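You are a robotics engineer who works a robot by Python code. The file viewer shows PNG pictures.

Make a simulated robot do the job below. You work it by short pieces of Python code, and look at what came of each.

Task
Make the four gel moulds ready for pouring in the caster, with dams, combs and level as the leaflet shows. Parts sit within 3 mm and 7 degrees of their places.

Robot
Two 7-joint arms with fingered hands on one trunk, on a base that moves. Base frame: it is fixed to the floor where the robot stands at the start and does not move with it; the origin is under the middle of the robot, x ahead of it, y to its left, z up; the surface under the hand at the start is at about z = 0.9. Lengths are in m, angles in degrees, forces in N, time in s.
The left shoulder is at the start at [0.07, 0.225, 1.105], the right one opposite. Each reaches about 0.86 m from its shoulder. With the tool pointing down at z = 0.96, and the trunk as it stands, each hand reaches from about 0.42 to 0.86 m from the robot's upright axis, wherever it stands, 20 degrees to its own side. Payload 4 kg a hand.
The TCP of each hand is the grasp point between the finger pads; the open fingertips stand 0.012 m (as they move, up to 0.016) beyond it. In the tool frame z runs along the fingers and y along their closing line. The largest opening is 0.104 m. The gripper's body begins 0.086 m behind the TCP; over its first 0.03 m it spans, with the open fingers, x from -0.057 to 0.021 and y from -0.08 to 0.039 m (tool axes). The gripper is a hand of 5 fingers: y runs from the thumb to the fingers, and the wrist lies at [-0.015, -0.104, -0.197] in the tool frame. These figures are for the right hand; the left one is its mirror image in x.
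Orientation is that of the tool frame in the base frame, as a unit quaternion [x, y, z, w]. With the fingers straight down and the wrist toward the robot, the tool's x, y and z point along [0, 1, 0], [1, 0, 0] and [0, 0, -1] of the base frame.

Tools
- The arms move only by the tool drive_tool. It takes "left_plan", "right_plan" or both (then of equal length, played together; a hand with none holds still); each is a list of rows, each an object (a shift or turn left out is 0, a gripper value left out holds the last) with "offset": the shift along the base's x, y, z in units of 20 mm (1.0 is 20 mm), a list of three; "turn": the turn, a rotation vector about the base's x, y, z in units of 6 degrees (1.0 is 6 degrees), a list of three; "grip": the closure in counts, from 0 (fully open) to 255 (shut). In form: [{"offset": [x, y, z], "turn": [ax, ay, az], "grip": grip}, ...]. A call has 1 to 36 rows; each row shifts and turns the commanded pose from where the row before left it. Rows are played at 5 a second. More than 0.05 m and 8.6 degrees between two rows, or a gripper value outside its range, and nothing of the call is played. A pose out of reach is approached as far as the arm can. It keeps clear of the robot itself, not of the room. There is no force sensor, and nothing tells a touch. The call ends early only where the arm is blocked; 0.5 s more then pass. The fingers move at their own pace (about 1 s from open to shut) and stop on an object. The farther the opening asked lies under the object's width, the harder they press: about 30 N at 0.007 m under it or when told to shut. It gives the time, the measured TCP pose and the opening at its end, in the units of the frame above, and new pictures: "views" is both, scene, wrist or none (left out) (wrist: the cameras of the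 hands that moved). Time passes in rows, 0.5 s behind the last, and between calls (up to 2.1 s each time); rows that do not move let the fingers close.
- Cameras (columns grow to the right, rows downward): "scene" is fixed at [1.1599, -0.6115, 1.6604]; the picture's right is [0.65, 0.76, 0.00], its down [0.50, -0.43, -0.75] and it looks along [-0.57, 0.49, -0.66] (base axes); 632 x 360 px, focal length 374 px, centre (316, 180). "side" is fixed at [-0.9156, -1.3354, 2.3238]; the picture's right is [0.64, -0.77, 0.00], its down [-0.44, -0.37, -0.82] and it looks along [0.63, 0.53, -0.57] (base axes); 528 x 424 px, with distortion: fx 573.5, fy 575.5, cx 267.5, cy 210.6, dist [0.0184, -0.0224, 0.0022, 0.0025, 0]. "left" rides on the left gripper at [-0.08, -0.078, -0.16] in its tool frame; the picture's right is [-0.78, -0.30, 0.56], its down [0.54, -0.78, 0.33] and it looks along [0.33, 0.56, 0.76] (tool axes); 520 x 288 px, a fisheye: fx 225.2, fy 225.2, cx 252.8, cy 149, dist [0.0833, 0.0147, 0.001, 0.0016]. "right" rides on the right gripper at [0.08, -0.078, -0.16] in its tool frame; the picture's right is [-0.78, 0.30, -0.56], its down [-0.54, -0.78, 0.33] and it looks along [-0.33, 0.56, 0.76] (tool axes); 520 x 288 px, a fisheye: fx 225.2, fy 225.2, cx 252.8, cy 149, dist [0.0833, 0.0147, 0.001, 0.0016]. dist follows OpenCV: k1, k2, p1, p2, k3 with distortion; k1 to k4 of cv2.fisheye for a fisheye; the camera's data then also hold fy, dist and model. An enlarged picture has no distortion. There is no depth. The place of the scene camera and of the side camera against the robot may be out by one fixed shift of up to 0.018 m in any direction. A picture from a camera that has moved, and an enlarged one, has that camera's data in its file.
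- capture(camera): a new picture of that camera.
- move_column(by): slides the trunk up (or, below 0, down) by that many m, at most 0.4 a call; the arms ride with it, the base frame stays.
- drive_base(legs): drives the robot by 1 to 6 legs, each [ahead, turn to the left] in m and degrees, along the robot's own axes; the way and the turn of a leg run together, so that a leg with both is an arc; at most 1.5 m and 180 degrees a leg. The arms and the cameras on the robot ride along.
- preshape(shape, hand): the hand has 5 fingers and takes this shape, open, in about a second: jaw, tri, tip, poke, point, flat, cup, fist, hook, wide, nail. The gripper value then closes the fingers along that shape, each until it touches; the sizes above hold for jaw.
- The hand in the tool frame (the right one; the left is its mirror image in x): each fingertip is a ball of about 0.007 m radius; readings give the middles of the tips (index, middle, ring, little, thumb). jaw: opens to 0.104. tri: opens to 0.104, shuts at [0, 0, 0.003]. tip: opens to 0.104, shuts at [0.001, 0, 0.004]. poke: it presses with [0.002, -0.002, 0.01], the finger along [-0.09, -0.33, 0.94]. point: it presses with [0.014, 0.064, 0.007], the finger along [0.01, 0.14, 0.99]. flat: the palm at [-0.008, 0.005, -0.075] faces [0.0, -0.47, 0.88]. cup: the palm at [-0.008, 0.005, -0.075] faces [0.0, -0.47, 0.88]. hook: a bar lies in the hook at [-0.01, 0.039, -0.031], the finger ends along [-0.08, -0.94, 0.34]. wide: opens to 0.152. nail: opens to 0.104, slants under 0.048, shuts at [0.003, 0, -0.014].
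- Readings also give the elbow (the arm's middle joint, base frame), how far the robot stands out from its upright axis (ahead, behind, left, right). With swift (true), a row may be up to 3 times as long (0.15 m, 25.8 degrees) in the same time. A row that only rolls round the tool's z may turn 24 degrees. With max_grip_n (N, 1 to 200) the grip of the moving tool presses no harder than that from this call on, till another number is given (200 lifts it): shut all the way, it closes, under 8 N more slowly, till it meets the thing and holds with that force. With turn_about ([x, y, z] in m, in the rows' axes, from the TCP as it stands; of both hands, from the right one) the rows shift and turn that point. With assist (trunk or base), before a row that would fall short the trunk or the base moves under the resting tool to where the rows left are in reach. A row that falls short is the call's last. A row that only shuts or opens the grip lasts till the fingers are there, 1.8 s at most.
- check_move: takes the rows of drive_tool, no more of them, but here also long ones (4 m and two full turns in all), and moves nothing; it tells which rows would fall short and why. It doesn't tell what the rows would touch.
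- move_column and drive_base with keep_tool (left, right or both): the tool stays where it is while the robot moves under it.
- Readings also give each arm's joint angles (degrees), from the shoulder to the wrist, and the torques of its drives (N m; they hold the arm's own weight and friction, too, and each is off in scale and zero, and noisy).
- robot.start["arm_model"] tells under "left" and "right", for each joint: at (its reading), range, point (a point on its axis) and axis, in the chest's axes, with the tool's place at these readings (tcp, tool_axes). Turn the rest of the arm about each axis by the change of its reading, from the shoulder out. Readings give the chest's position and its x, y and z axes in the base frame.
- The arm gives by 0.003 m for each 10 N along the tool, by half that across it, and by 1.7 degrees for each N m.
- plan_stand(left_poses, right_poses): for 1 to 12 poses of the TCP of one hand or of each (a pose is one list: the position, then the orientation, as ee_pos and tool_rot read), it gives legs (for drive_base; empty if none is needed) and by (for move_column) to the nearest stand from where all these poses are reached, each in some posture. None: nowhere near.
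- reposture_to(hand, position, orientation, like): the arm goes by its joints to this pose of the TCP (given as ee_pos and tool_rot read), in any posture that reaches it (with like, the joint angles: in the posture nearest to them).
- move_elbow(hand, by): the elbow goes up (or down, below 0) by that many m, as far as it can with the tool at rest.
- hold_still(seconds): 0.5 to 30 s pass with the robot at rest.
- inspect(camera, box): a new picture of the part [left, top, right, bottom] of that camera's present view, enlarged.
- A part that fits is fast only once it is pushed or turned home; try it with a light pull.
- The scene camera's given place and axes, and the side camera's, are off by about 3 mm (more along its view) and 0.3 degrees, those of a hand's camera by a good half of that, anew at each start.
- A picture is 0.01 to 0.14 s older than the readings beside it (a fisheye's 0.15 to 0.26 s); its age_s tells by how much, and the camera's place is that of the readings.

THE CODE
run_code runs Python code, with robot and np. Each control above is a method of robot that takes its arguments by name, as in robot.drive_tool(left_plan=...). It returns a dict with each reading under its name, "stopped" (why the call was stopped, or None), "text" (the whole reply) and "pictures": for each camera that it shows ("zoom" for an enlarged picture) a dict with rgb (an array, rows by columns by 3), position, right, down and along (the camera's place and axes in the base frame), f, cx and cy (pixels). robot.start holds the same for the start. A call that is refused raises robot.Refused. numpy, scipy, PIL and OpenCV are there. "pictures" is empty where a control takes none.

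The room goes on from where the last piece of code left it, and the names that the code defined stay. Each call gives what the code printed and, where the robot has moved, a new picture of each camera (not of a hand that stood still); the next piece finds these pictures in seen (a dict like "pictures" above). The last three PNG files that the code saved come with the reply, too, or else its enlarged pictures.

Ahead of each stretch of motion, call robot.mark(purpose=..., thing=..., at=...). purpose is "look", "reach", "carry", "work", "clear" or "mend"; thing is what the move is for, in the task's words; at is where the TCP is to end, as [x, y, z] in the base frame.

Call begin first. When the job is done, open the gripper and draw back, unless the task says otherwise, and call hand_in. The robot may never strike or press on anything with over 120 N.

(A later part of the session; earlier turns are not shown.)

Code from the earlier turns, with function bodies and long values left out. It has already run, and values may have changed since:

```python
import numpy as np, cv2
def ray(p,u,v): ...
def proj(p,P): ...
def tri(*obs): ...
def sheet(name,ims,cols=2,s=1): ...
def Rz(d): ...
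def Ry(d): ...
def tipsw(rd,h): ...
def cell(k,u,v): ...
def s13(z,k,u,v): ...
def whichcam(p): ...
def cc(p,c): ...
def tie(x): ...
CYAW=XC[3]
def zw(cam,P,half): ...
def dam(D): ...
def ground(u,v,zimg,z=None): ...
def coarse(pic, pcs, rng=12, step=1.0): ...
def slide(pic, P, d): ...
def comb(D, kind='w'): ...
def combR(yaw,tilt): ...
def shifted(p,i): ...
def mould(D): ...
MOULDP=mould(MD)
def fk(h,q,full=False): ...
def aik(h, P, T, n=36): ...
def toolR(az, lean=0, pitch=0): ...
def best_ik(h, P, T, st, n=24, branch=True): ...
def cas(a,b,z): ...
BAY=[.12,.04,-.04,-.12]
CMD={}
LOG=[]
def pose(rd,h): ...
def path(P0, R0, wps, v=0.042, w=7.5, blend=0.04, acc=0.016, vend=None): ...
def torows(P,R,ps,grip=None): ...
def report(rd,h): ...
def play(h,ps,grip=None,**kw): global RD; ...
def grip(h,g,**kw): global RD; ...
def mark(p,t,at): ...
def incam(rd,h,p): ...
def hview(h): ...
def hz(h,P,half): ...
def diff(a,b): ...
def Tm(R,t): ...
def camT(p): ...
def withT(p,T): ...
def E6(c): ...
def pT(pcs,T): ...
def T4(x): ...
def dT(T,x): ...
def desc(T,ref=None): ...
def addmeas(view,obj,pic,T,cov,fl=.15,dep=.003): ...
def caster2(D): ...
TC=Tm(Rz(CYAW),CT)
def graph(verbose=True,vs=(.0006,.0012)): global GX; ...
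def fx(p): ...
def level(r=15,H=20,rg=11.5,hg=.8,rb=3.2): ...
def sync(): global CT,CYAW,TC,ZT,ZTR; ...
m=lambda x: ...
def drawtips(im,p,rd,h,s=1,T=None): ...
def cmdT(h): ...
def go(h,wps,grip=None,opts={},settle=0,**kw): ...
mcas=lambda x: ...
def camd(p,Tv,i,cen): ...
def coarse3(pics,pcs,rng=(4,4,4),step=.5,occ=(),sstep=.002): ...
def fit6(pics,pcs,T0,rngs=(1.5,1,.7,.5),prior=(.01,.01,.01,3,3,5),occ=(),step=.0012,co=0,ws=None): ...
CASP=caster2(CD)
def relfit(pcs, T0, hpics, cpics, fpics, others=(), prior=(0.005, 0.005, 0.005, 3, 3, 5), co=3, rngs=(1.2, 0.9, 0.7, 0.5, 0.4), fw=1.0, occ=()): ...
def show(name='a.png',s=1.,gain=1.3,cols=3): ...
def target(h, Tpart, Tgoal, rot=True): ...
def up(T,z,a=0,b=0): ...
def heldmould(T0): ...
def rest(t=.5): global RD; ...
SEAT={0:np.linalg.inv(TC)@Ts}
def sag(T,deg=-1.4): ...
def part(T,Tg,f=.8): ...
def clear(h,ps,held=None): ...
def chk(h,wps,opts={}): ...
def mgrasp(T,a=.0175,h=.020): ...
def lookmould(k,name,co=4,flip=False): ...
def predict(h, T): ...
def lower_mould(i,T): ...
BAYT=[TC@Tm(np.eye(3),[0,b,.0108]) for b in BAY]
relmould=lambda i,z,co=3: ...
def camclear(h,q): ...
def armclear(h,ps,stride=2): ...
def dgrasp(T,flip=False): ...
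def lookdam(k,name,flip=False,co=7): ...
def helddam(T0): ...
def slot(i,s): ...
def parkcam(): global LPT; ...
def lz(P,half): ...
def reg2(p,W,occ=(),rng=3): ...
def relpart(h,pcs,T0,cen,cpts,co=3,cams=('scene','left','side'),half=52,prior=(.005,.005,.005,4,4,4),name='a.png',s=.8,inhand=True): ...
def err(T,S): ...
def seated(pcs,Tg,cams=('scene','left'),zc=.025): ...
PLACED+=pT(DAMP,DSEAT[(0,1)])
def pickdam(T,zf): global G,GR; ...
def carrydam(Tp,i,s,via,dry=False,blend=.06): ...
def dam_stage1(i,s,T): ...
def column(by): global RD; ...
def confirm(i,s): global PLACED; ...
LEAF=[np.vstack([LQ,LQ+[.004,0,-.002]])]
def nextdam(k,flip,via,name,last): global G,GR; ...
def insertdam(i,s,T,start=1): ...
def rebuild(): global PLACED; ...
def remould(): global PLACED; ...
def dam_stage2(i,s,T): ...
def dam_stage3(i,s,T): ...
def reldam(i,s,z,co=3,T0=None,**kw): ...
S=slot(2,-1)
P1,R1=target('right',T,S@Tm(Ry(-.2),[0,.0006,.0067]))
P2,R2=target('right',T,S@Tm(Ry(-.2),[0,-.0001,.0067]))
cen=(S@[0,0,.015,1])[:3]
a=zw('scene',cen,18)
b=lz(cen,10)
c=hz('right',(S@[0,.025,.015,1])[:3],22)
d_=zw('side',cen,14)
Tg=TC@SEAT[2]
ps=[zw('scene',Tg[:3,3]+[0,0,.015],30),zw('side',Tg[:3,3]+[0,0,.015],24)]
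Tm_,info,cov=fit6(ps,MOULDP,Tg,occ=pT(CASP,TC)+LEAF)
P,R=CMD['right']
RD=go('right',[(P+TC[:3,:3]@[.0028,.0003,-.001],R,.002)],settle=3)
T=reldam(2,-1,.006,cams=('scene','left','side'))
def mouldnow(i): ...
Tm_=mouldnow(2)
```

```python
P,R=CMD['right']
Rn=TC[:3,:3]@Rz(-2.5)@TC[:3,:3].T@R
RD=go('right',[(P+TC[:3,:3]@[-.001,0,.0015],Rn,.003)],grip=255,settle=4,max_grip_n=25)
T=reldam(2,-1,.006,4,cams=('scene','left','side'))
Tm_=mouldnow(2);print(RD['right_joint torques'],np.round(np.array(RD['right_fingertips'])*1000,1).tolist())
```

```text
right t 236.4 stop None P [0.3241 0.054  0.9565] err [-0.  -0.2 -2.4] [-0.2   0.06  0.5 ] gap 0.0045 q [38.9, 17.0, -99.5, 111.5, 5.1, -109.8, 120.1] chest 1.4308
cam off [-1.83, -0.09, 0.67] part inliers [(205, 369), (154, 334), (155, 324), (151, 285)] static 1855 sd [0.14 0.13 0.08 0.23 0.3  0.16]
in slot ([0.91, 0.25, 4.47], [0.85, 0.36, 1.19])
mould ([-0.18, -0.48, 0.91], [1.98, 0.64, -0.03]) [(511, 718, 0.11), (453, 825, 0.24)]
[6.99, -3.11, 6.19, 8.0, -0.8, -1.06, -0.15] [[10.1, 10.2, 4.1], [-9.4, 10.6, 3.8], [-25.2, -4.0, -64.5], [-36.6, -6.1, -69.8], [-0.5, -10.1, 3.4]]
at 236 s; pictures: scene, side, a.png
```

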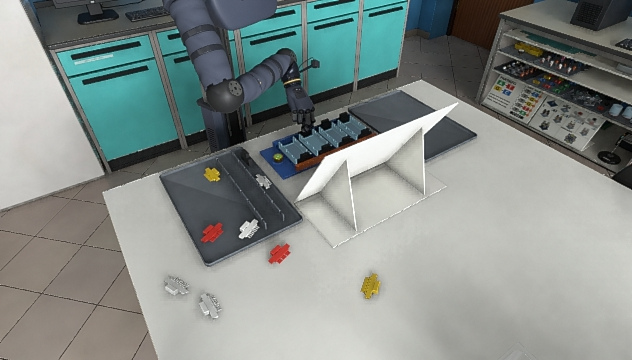

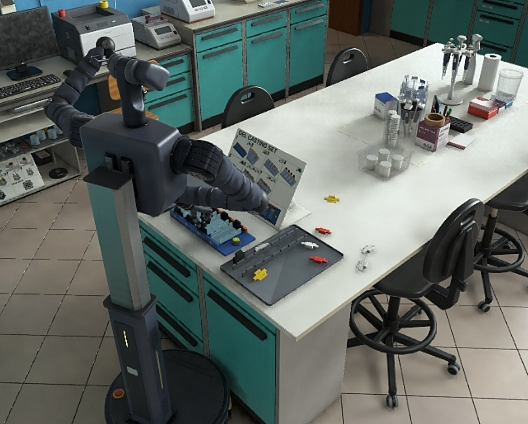

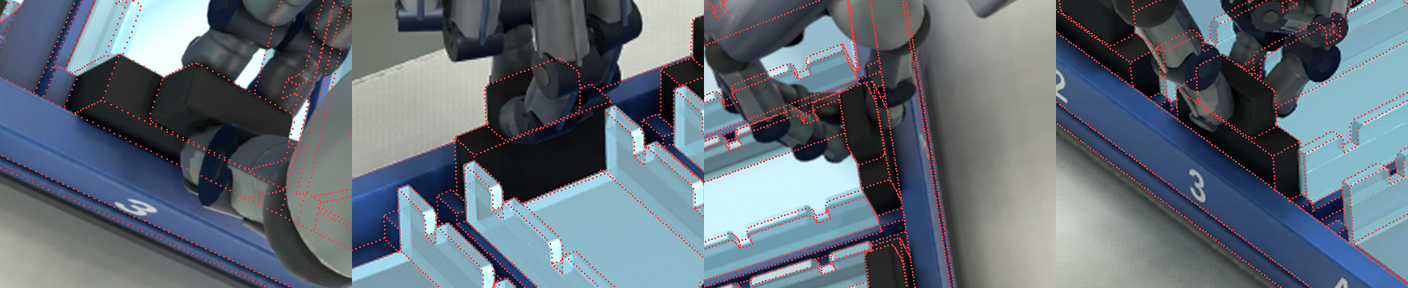

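```python
Pn,Rn=pose(RD,'right');cen=Pn+Rn@[-.015,0,-.03]
HV=[zw('scene',cen,28),zw('side',cen,20)];hview('left');HV.append(lz(cen,20))
def toolgrid(p,Pn,Rn,s=1.4,gain=1.6):
    im=cv2.resize(np.clip(p['rgb']*gain,0,255).astype(np.uint8),None,fx=s,fy=s,interpolation=cv2.INTER_CUBIC)
    for P in Pn+np.array(RD['right_fingertips'])@Rn.T:
        u,v=proj(p,P)*s;cv2.circle(im,(int(u),int(v)),3,(255,255,0),-1)
    return im
sheet('a.png',[toolgrid(p,Pn,Rn) for p in HV[:2]],2)
```

```text
at 236 s; pictures: a.png
```

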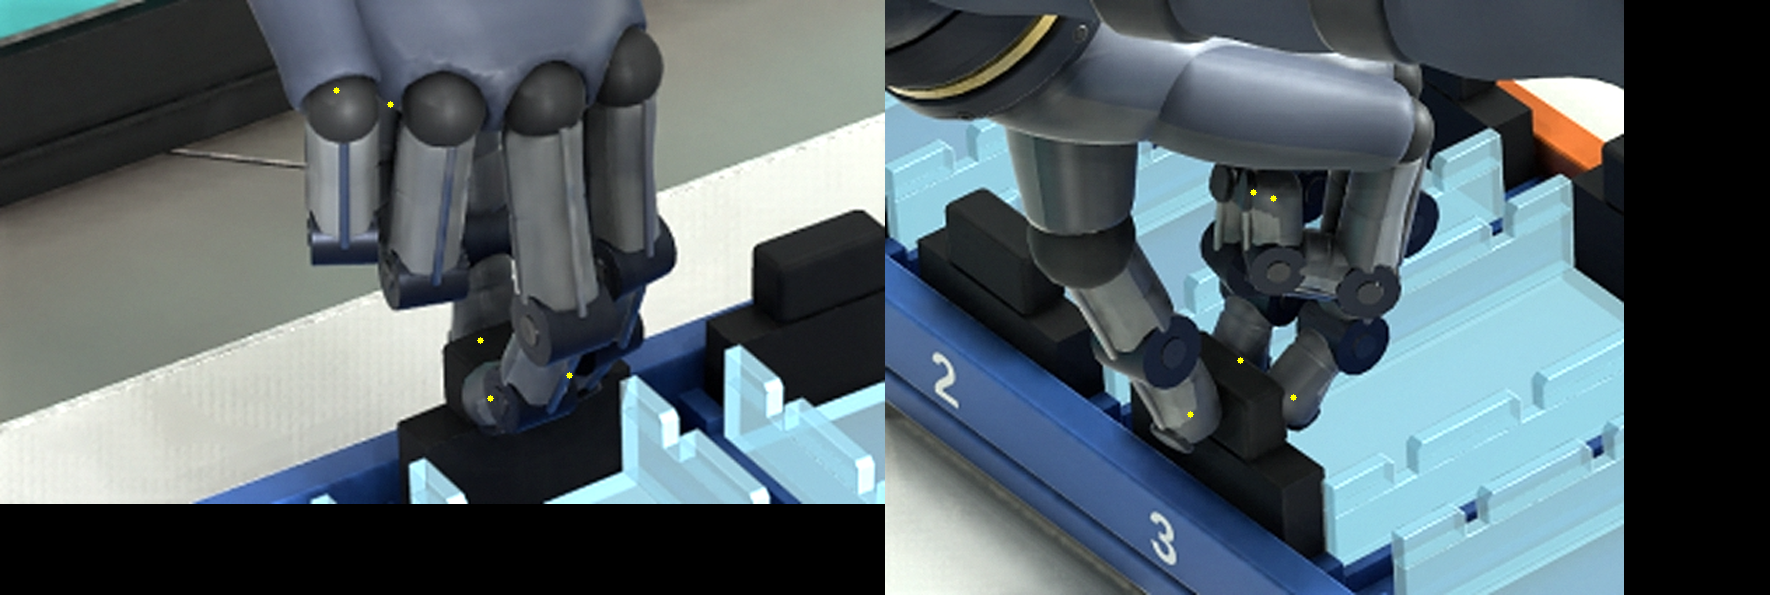

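```python
def tt(a,b):
    X,e=tri((HV[0],a[0]/1.4,a[1]/1.4),(HV[1],(b[0]-885)/1.4,b[1]/1.4));return np.round(Rn.T@(X-Pn)*1000,1),e
print('little PIP outer',tt((309,243),(1370,292)))
print('middle DIP outer',tt((497,405),(1361,345)))
print('ring PIP outer',tt((390,285),(1335,290)))
print('little MCP',tt((340,107),(1412,125)))
def onx(p,u,v,x):
    o,d=ray(p,u,v);o=Rn.T@(o-Pn);d=Rn.T@d;return np.round((o+d*(x-o[0])/d[0])*1000,1)
for x in(-.044,-.05): print(x,'little DIP',onx(HV[1],(1277-885)/1.4,272/1.4,x),'little PIP',onx(HV[1],(1370-885)/1.4,292/1.4,x))
for x in(-.033,-.037): print(x,'ring PIP',onx(HV[0],390/1.4,285/1.4,x))
for x in(-.018,-.021): print(x,'middle PIP',onx(HV[0],529/1.4,326/1.4,x),'middle DIP',onx(HV[1],(1361-885)/1.4,345/1.4,x))
print('thumb IP',onx(HV[1],(1172-885)/1.4,352/1.4,-.009),'thumb MP',onx(HV[1],(1080-885)/1.4,245/1.4,-.001))
```

```text
little PIP outer (array([-50. ,   7.7, -45.8]), [0.0008, 0.0008])
middle DIP outer (array([-15.7,  25.5,  -5.9]), [0.0007, 0.0007])
ring PIP outer (array([-32.1,  11. , -33.9]), [0.0024, 0.0024])
little MCP (array([-49.8,  21.1, -83.4]), [0.0003, 0.0003])
-0.044 little DIP [-44.  -11.5 -57.3] little PIP [-44.   10.9 -42. ]
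-0.05 little DIP [-50.  -15.1 -62.1] little PIP [-50.    7.2 -46.9]
-0.033 ring PIP [-33.    9.9 -31.1]
-0.037 ring PIP [-37.   17.5 -36.5]
-0.018 middle PIP [-18.   42.4 -34.8] middle DIP [-18.   23.6  -8.7]
-0.021 middle PIP [-21.   47.7 -38.7] middle DIP [-21.   21.8 -11.2]
thumb IP [ -9.  -18.1 -21.3] thumb MP [ -1.  -33.1 -51.6]
at 236 s; pictures: none, as the robot has not moved
```

```python
Q=cas(-.0664,BAY[2]-.004,.0108+.0183);mark('mend','dam',Q)
grip('right',168)
P,R=CMD['right']
RD=go('right',[(Q+[0,0,.02],toolR(CYAW),.006),(Q,toolR(CYAW),.006)],settle=2,opts=dict(blend=.004))
T=reldam(2,-1,.004,4,cams=('scene','left','side'));Tm_=mouldnow(2)
cen=(S@[0,0,.015,1])[:3];sheet('b.png',[zw('scene',cen,20)['rgb']*1.7,zw('side',cen,15)['rgb']*1.6],2)
```

```text
right t 238.1 stop None P [0.3234 0.0547 0.9581] err [-0.7  0.5 -0.8] [-0.2   0.06  0.18] gap 0.035 q [39.0, 17.0, -99.2, 111.9, 5.3, -110.3, 120.1] chest 1.4322
[[9.3, 23.9, 3.9], [-8.7, 25.8, 3.4], [-24.7, -6.9, -55.9], [-36.2, -7.8, -62.8], [-0.5, -25.8, 3.6]]
right t 240.0 stop None P [0.3172 0.0531 0.9332] err [-0.9  0.6  2. ] [-0.02 -0.32  0.26] gap 0.035 q [38.3, 18.1, -103.3, 109.4, 1.8, -103.9, 120.8] chest 1.4326
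cam off [-1.79, 1.27, 0.11] part inliers [(253, 365), (145, 335), (194, 325), (169, 287)] static 1770 sd [0.12 0.14 0.08 0.26 0.25 0.15]
in slot ([0.91, 0.49, 4.55], [1.08, -0.09, 1.58])
mould ([-0.3, -0.41, 0.23], [2.03, 0.08, -0.07]) [(489, 717, 0.13), (406, 786, 0.27)]
at 240 s; pictures: scene, right, side, a.png, b.png
```

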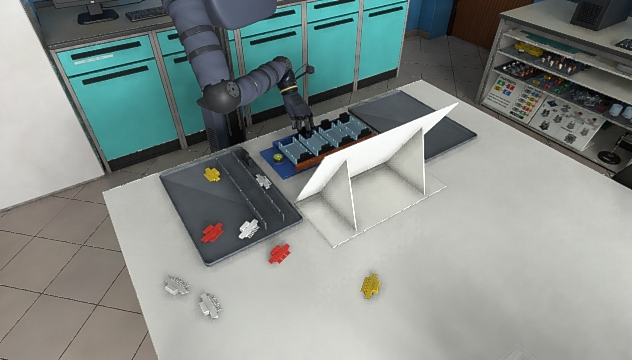

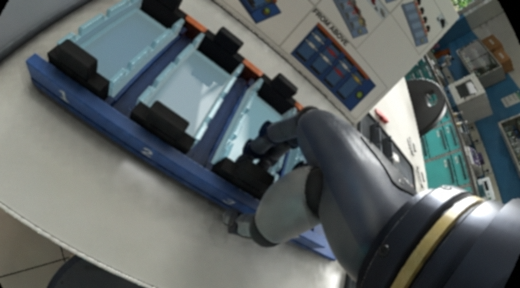

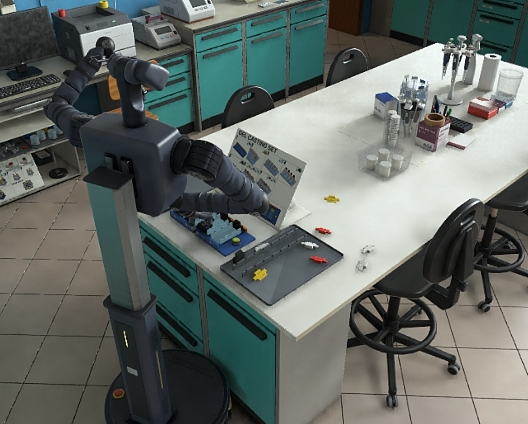

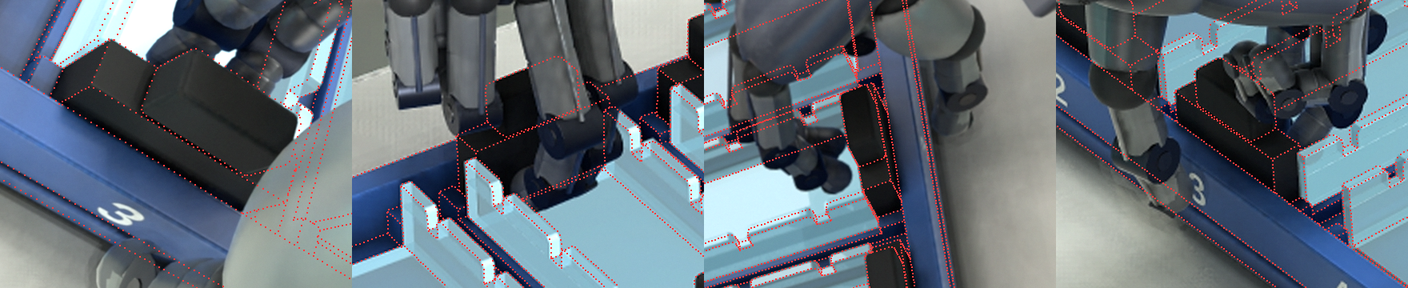

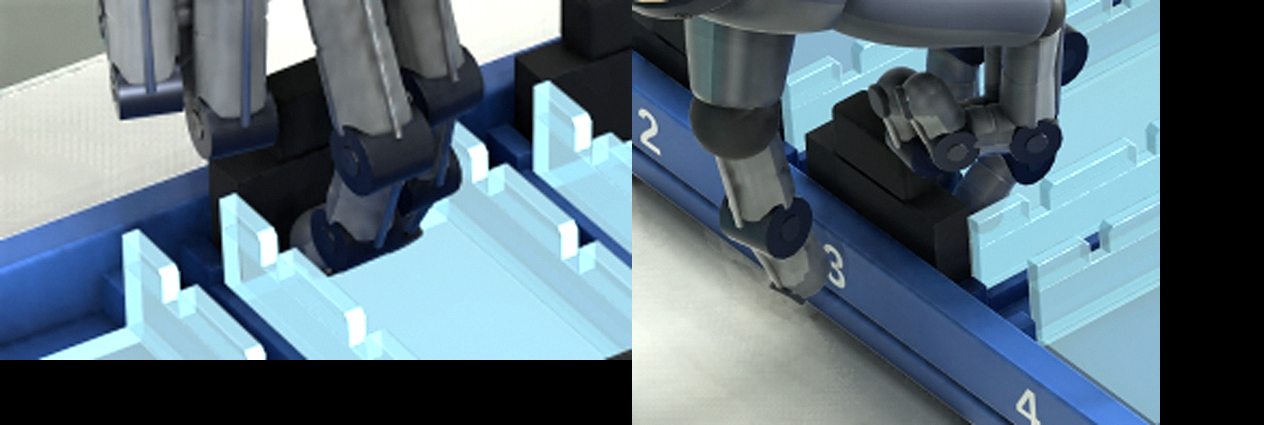

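```python
grip('right',255,max_grip_n=28);rest()
T=reldam(2,-1,.004,4,cams=('scene','left','side'));Tm_=mouldnow(2)
```

```text
right t 245.2 stop None P [0.3173 0.0519 0.932 ] err [-0.8 -0.6  0.8] [-0.02 -0.32  0.18] gap 0.0148 q [38.3, 18.1, -103.3, 109.4, 1.8, -104.0, 120.9] chest 1.4326
[[9.8, 14.9, 3.5], [-7.6, 14.6, 2.7], [-25.3, -5.1, -66.1], [-36.5, -5.5, -70.1], [1.0, -17.4, 2.1]]
cam off [-2.15, 0.17, -0.27] part inliers [(262, 355), (146, 323), (151, 309), (220, 302)] static 1904 sd [0.14 0.13 0.08 0.23 0.28 0.17]
in slot ([-0.92, 0.34, 4.18], [0.43, 0.86, 0.05])
mould ([-0.37, -0.44, -0.48], [0.38, 0.06, -0.04]) [(515, 711, 0.12), (417, 777, 0.26)]
at 252 s; pictures: scene, right, side, a.png
```

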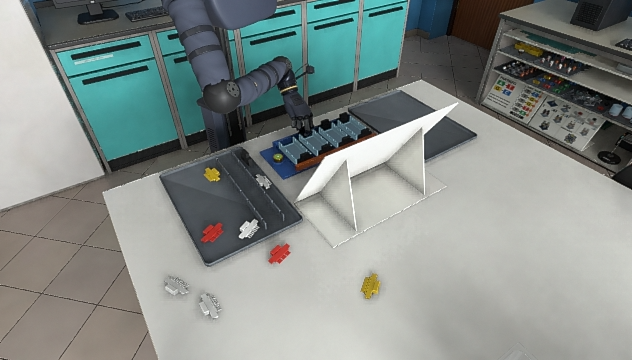

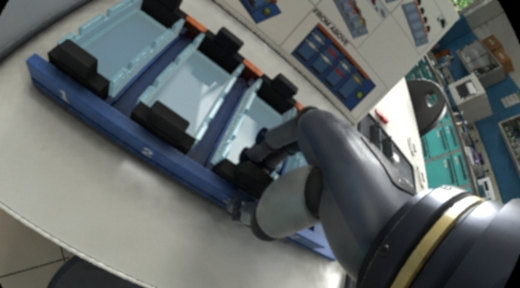

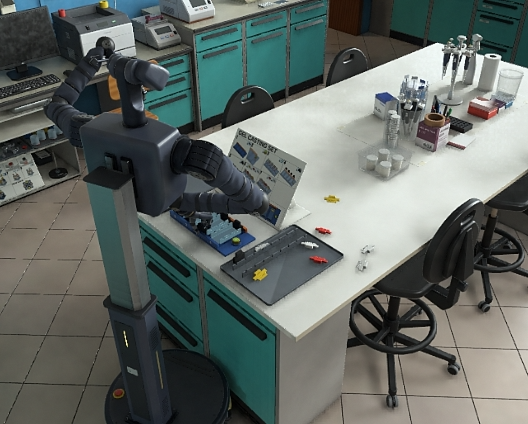

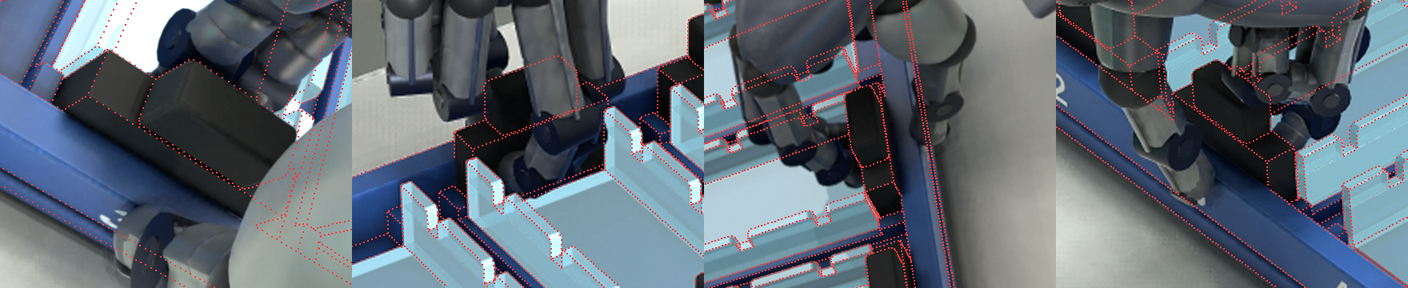

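```python
grip('right',172);rest()
T=reldam(2,-1,.002,4,cams=('scene','left','side'));Tm_=mouldnow(2)
```

```text
right t 255.7 stop None P [0.3171 0.0543 0.9327] err [-1.   1.8  1.5] [-0.02 -0.32  0.26] gap 0.0338 q [38.3, 18.1, -103.3, 109.5, 1.9, -103.9, 120.8] chest 1.4326
[[8.7, 23.9, 5.6], [-9.1, 24.2, 4.2], [-25.1, -5.9, -57.0], [-36.1, -7.7, -63.3], [-0.1, -25.3, 2.5]]
cam off [-1.6, 0.61, 0.24] part inliers [(262, 347), (128, 269), (171, 302), (223, 290)] static 2023 sd [0.16 0.14 0.08 0.26 0.31 0.17]
in slot ([-0.79, -0.41, 1.18], [-0.27, 0.56, -0.19])
mould ([-0.38, -0.45, -0.47], [0.35, 0.07, -0.05]) [(490, 710, 0.14), (396, 775, 0.26)]
at 256 s; pictures: scene, right, side, a.png
```

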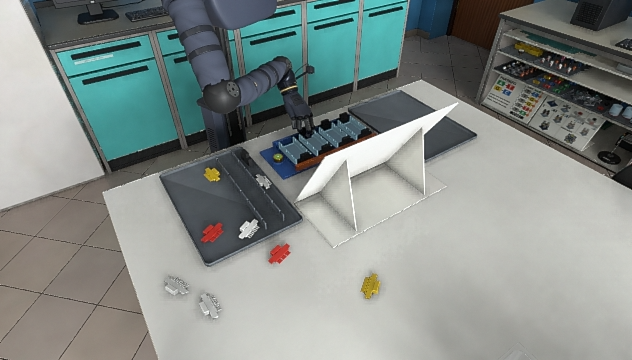

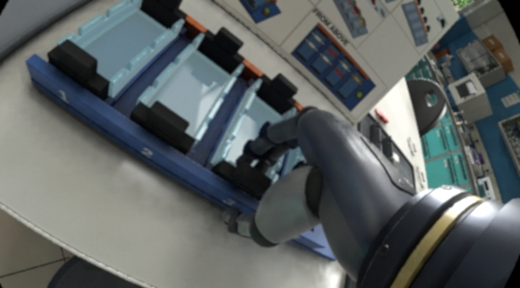

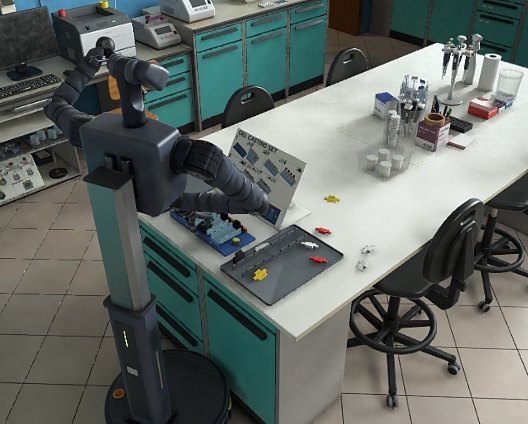

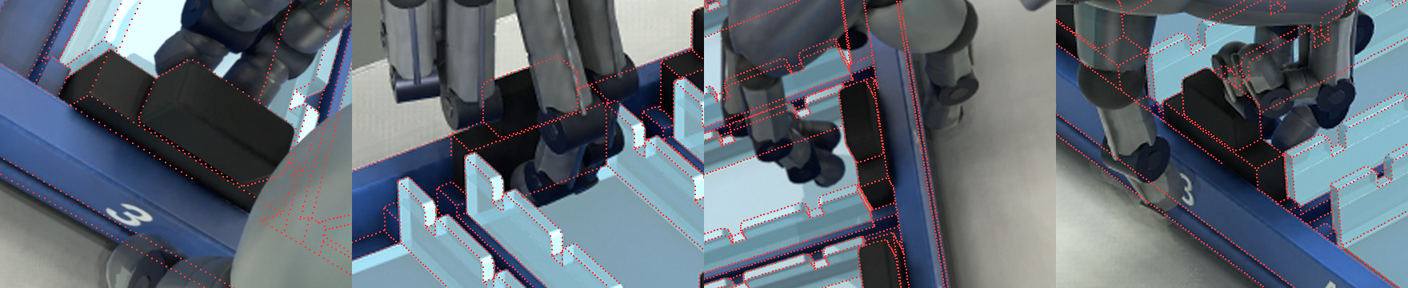

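```python
P,R=CMD['right']
for flip,via in((False,[([.35,-.08,1.0],toolR(-50))]),(True,[([.35,-.08,1.0],toolR(40))])):
    G,GR=dgrasp(GX['obj']['dA'],flip)
    chk('right',[(P+[0,0,.065],R,.02)]+via+[(G+[0,0,.055],GR),(G,GR,.02)],dict(blend=.025))
```

```text
leaflet clearance (0.194, 8, 1)
18 rows: right hand would fall short: row 15 (row 15: the arm would meet the robot's body; short by 0.013 m and 5.0 degrees; another posture of the arm reaches the last pose; with assist the robot looks for a place from which the rows are in reach)
leaflet clearance (0.182, 9, 2)
19 rows: every row is in reach
at 256 s; pictures: scene, side
```

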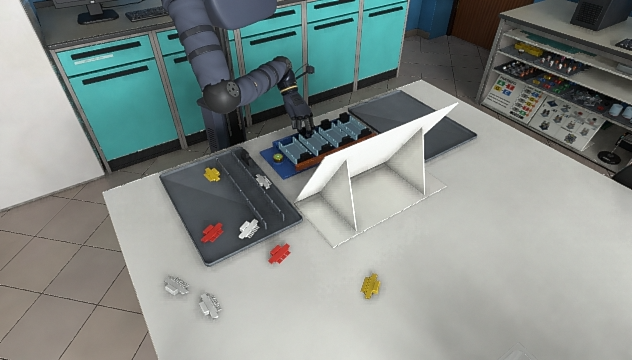

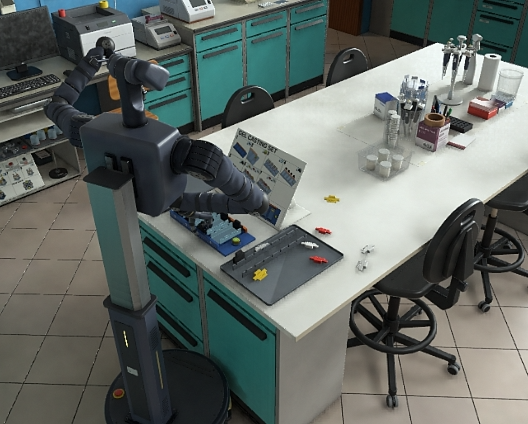

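```python
mark('reach','dam',G)
RD=go('right',[(P+[0,0,.068],R,.02)]+via+[(G+[0,0,.055],GR),(G+[0,0,.025],GR,.02)],grip={6:184},settle=3,opts=dict(blend=.02))
T,ims=lookdam('A','R8',True,5);sheet('a.png',ims+confirm(2,-1),3,.6)
RK8=[hz('right',P_,hf) for P_,hf in(([.24,-.21,.92],50),([.27,-.25,.92],45),([.287,-.288,.91],40))]
remould()
```

```text
right t 260.8 stop None P [ 0.2976 -0.1674  0.9686] err [-1.1 -0.1 -1. ] [ 0.11 -0.12  0.35] gap 0.0302 q [74.2, 77.0, -137.9, 125.7, 37.8, -9.4, 0.2] chest 1.4304
A ([300.28, -168.03, 905.29], [0.08, 0.0, 87.19]) ([0.4, -1.61, -1.3], [0.08, 0.0, 0.17]) [(219, 294, 0.09)]
seated ([-0.16, -0.48, 1.01], [-0.29, -0.37, 0.77]) [(214, 280), (190, 306)]
0 ([0.14, 119.77, 10.94], [0.23, 0.06, -0.3]) [(622, 723), (642, 771), (720, 852)]
1 ([0.66, 39.46, 10.82], [0.21, 0.04, -0.13]) [(591, 728), (676, 784), (703, 876)]
2 ([-0.35, -40.48, 10.74], [0.21, 0.05, 0.03]) [(615, 745), (690, 781), (631, 852)]
3 ([-0.42, -119.74, 10.73], [0.18, 0.05, -0.23]) [(611, 734), (607, 923), (720, 993)]
at 261 s; pictures: scene, right, side, a.png
```

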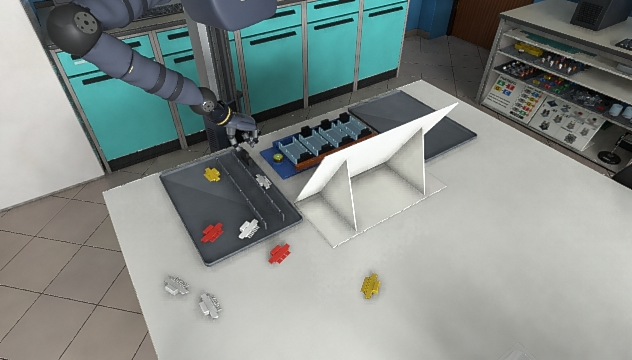

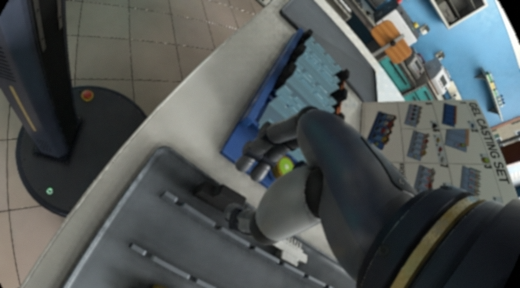

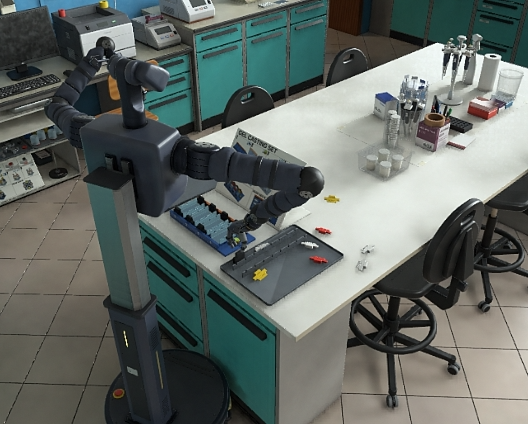

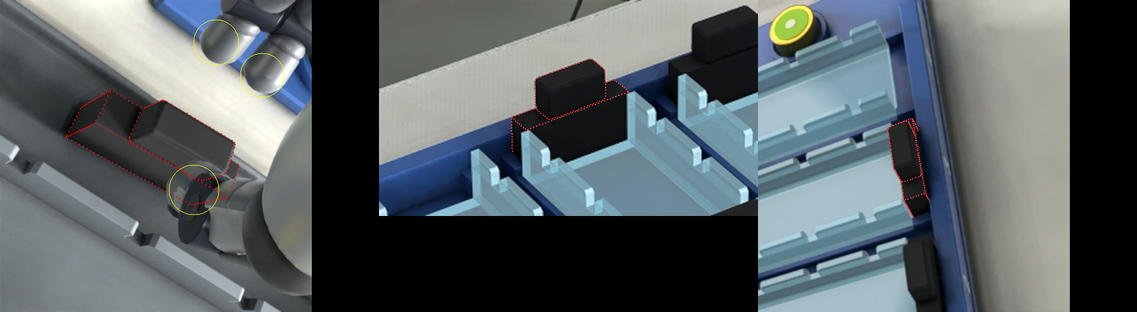

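```python
def dam_stage2(i,s,T):
    S=slot(i,s);ao=s*(.06155-abs((np.linalg.inv(TC)@S)[0,3]));bo=(SEAT[i][1,3]-BAY[i])*.5
    P1,R=target('right',T,up(S,.0215,a=ao,b=bo));P2,R=target('right',T,up(S,.0118,a=ao,b=bo))
    go('right',[(P1,R,.002),(P2,R,.004)],settle=3,opts=dict(blend=0))
    return reldam(i,s,.0118,cams=('scene','left','side'))
def dam_stage3(i,s,T):
    S=slot(i,s);ao=s*(.0618-abs((np.linalg.inv(TC)@S)[0,3]));bo=(SEAT[i][1,3]-BAY[i])*.5;Tg=part(T,up(S,0,a=ao,b=bo),.7)
    P1,R=target('right',T,up(Tg,.011));P2,R=target('right',T,up(Tg,.0045))
    go('right',[(P1,R,.002),(P2,R,.003)],settle=3,opts=dict(blend=0))
    return reldam(i,s,0.0045,4,cams=('scene','left','side'))
Tp=pickdam(T,ZTR)
if RD['right_finger_gap']>.004:
    T_=carrydam(Tp,3,-1,[([.335,-.10,.998],toolR(35))],blend=.03)
    if T_ is not None:
        T=T_;d,e=err(T,slot(3,-1))
        if np.abs(d[:2]).max()<5 and np.abs(e).max()<4.5:
            T=dam_stage1(3,-1,T);d,e=err(T,slot(3,-1))
            if abs(d[2]-22.5)<2.5 and np.abs(e).max()<3.2: T=dam_stage2(3,-1,T)
```

```text
right t 261.9 stop None P [ 0.2991 -0.1671  0.9456] err [-2.3 -0.1  1.2] [ 0.11 -0.12  0.17] gap 0.0302 q [64.1, 74.4, -129.9, 121.2, 32.6, -7.8, 4.5] chest 1.4304
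right t 263.2 stop None P [ 0.2991 -0.167   0.9456] err [-2.3  0.   1.2] [ 0.11 -0.12  0.17] gap 0.0091 q [64.1, 74.4, -129.9, 121.2, 32.6, -7.8, 4.5] chest 1.4304
[[9.7, 9.0, 3.9], [-7.7, 11.2, 4.6], [-25.5, -6.8, -54.4], [-37.2, -8.1, -61.7], [0.0, -17.1, 2.7]]
([300.65, -168.12, 903.6], [1.08, 0.56, 87.18]) ([-0.07, -0.37, -1.69], [1.0, 0.56, -0.02]) [(174, 293, 0.08)] [0.3758 0.3855 1.0593 0.3916 0.6188 0.432 ]
predicted ([-0.82, -0.56, 39.48], [180.0, 0.0, 89.92])
leaflet clearance (0.191, 8, 2)
18 rows: every row is in reach
right t 267.7 stop None P [ 0.3112 -0.0228  0.9852] err [-2.  -0.2  0.8] [-0.1  -0.24  0.25] gap 0.0063 q [24.6, 33.0, -88.5, 128.4, -10.2, -108.2, 105.6] chest 1.4318
cam off [-0.99, 0.68, -1.76] part inliers [(284, 493), (328, 434), (259, 417)] static 2395 sd [0.07 0.1  0.08 0.19 0.16 0.14]
in slot ([-3.75, -0.41, 34.94], [-1.42, 0.39, 0.38])
right t 269.2 stop None P [ 0.3151 -0.0242  0.9726] err [-0.7 -0.7  0.6] [-0.18 -0.09  0.31] gap 0.0063 q [24.4, 34.0, -89.5, 126.6, -11.2, -104.9, 107.9] chest 1.4319
cam off [-0.69, 1.7, -0.86] part inliers [(277, 493), (239, 416), (237, 416)] static 2080 sd [0.07 0.1  0.08 0.2  0.17 0.16]
in slot ([-0.08, -0.08, 22.69], [0.11, -0.08, -0.02])
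right t 270.5 stop None P [ 0.3158 -0.0243  0.9607] err [-0.2 -1.1 -0.4] [-0.09 -0.18  0.29] gap 0.0063 q [23.8, 33.9, -89.7, 124.6, -11.8, -103.0, 108.4] chest 1.4319
cam off [-0.32, 1.57, -0.05] part inliers [(225, 399), (241, 378), (170, 339), (221, 337)] static 1989 sd [0.11 0.11 0.08 0.21 0.24 0.14]
in slot ([-0.21, 0.64, 11.34], [0.07, 1.05, -0.31])
at 271 s; pictures: scene, right, side, b.png, a.png
```

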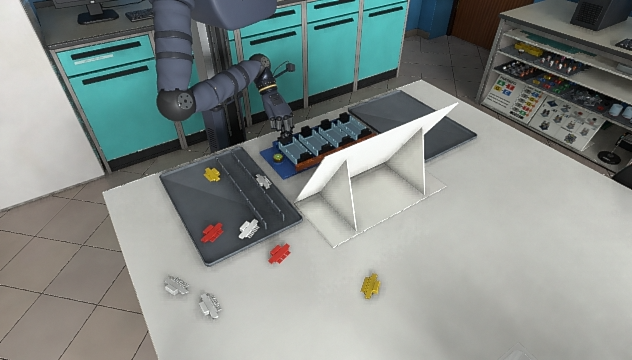

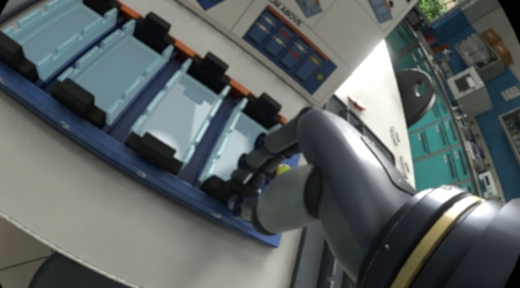

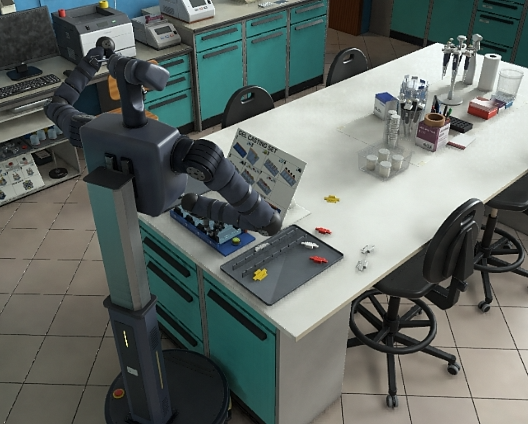

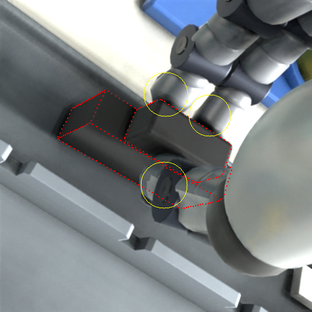

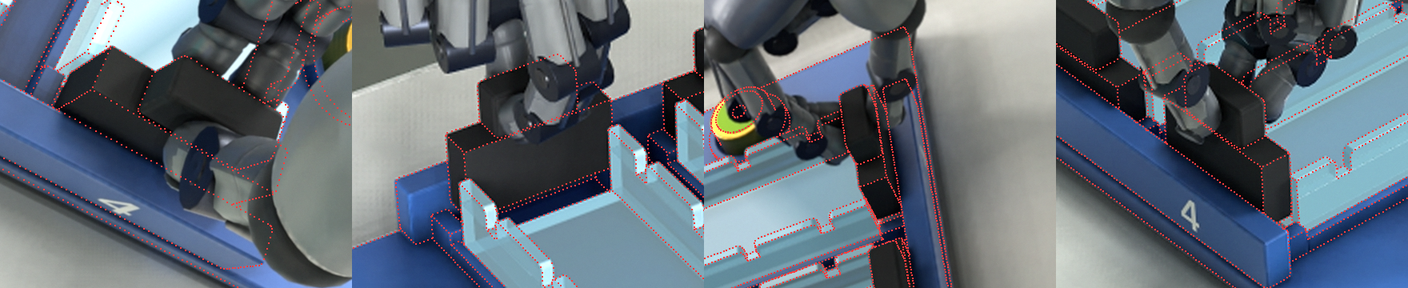

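```python
S=slot(3,-1);T=dam_stage3(3,-1,T);d,e=err(T,S)
if d[2]<6.5 and np.abs(e).max()<1.6 and d[0]<.5:
    P,R=CMD['right'];RD=go('right',[(P-[0,0,d[2]/1000-.0004],R,.002)],settle=3);T=reldam(3,-1,.001,4,cams=('scene','left','side'))
```

```text
right t 272.2 stop None P [ 0.3159 -0.0228  0.9552] err [0.3 0.7 0.9] [-0.21  0.15 -0.09] gap 0.0063 q [23.4, 33.6, -90.0, 123.4, -12.7, -102.6, 108.7] chest 1.4319
cam off [-1.31, -0.24, 0.02] part inliers [(199, 363), (231, 345), (165, 303), (199, 308)] static 1987 sd [0.12 0.12 0.08 0.22 0.26 0.14]
in slot ([-0.39, 0.56, 5.08], [0.12, 0.57, -0.28])
right t 273.5 stop None P [ 0.3152 -0.0235  0.9523] err [-0.4  0.   2.7] [-0.21  0.15  0.07] gap 0.0063 q [23.1, 33.5, -90.1, 122.7, -12.9, -102.0, 108.9] chest 1.4319
cam off [-1.5, 1.43, -0.2] part inliers [(226, 348), (160, 296), (142, 287), (178, 291)] static 1985 sd [0.15 0.13 0.08 0.25 0.31 0.15]
in slot ([-0.92, -0.29, 1.06], [-0.28, 1.08, -0.39])
at 274 s; pictures: scene, right, side, a.png
```

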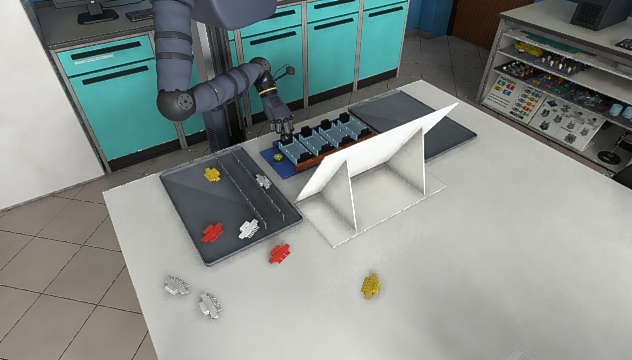

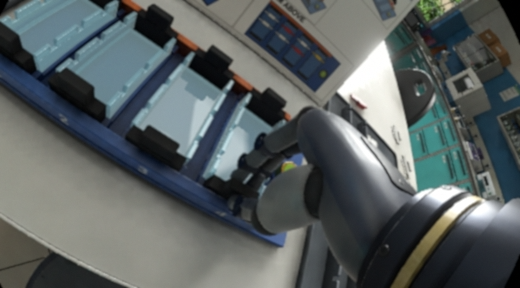

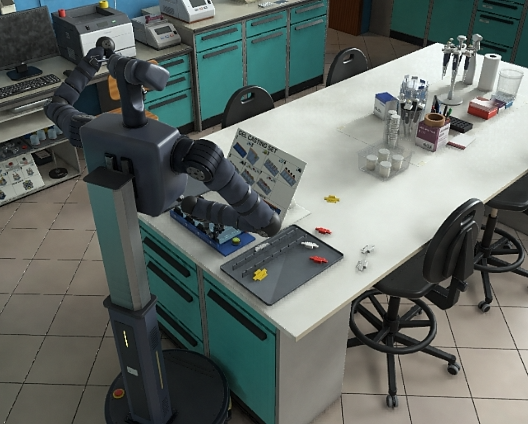

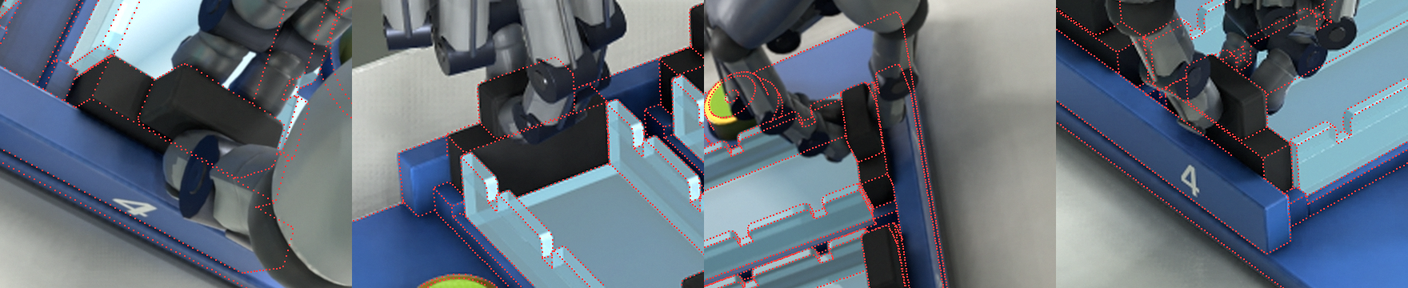

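```python
P,R=CMD['right'];mark('clear','dam',P+[.04,-.05,.06]);grip('right',184)
W=[(P+[0,0,.05],R,.025),(P+[.06,-.07,.06],toolR(-15))];r=chk('right',W,dict(blend=.02))
RD=go('right',W,opts=dict(blend=.02))
RD=robot.preshape(shape='tip',hand='right');print(np.round(np.array(RD['right_fingertips'])*1000,1).tolist(),RD['right_finger_gap'])
im=confirm(3,-1);remould()
Pn,Rn=pose(RD,'right');cen=Pn+Rn@[-.01,0,-.04]
HV=[zw('scene',cen,44),zw('side',cen,30)];hview('left');HV.append(lz(cen,34))
sheet('a.png',[toolgrid(p,Pn,Rn) for p in HV]+[im[0]],2)
```

```text
right t 275.0 stop None P [ 0.3152 -0.0233  0.9521] err [-0.4  0.2  2.5] [-0.21  0.15  0.07] gap 0.0281 q [23.1, 33.5, -90.1, 122.6, -13.0, -101.9, 108.9] chest 1.4319
[[8.7, 20.6, 3.7], [-9.1, 22.6, 4.5], [-25.5, -7.0, -58.5], [-36.1, -8.3, -62.6], [-0.1, -22.9, 3.5]]
leaflet clearance (0.164, 5, 1)
6 rows: every row is in reach
right t 276.7 stop None P [ 0.3755 -0.0945  1.0105] err [-0.1 -1.   0.9] [ 0.07 -0.09  0.05] gap 0.0289 q [27.6, 47.3, -79.9, 133.0, -0.2, -102.8, 107.4] chest 1.433
[[-0.6, 56.4, 2.9], [-8.4, -3.0, -44.3], [-24.9, -6.9, -55.4], [-36.0, -8.1, -62.1], [-0.2, -59.2, 2.2]] 0.0926
seated ([-0.35, 0.27, 0.94], [0.44, -0.15, 0.29]) [(161, 282), (185, 288)]
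0 ([0.2, 119.78, 10.94], [0.23, 0.06, -0.31]) [(622, 722), (639, 771), (705, 853)]
1 ([0.66, 39.47, 10.82], [0.21, 0.04, -0.14]) [(592, 728), (697, 784), (686, 877)]
2 ([-0.39, -40.46, 10.74], [0.21, 0.05, -0.0]) [(616, 747), (618, 778), (621, 859)]
3 ([-0.31, -119.77, 10.73], [0.18, 0.05, -0.25]) [(562, 731), (636, 761), (617, 834)]
at 278 s; pictures: scene, right, side, a.png
```

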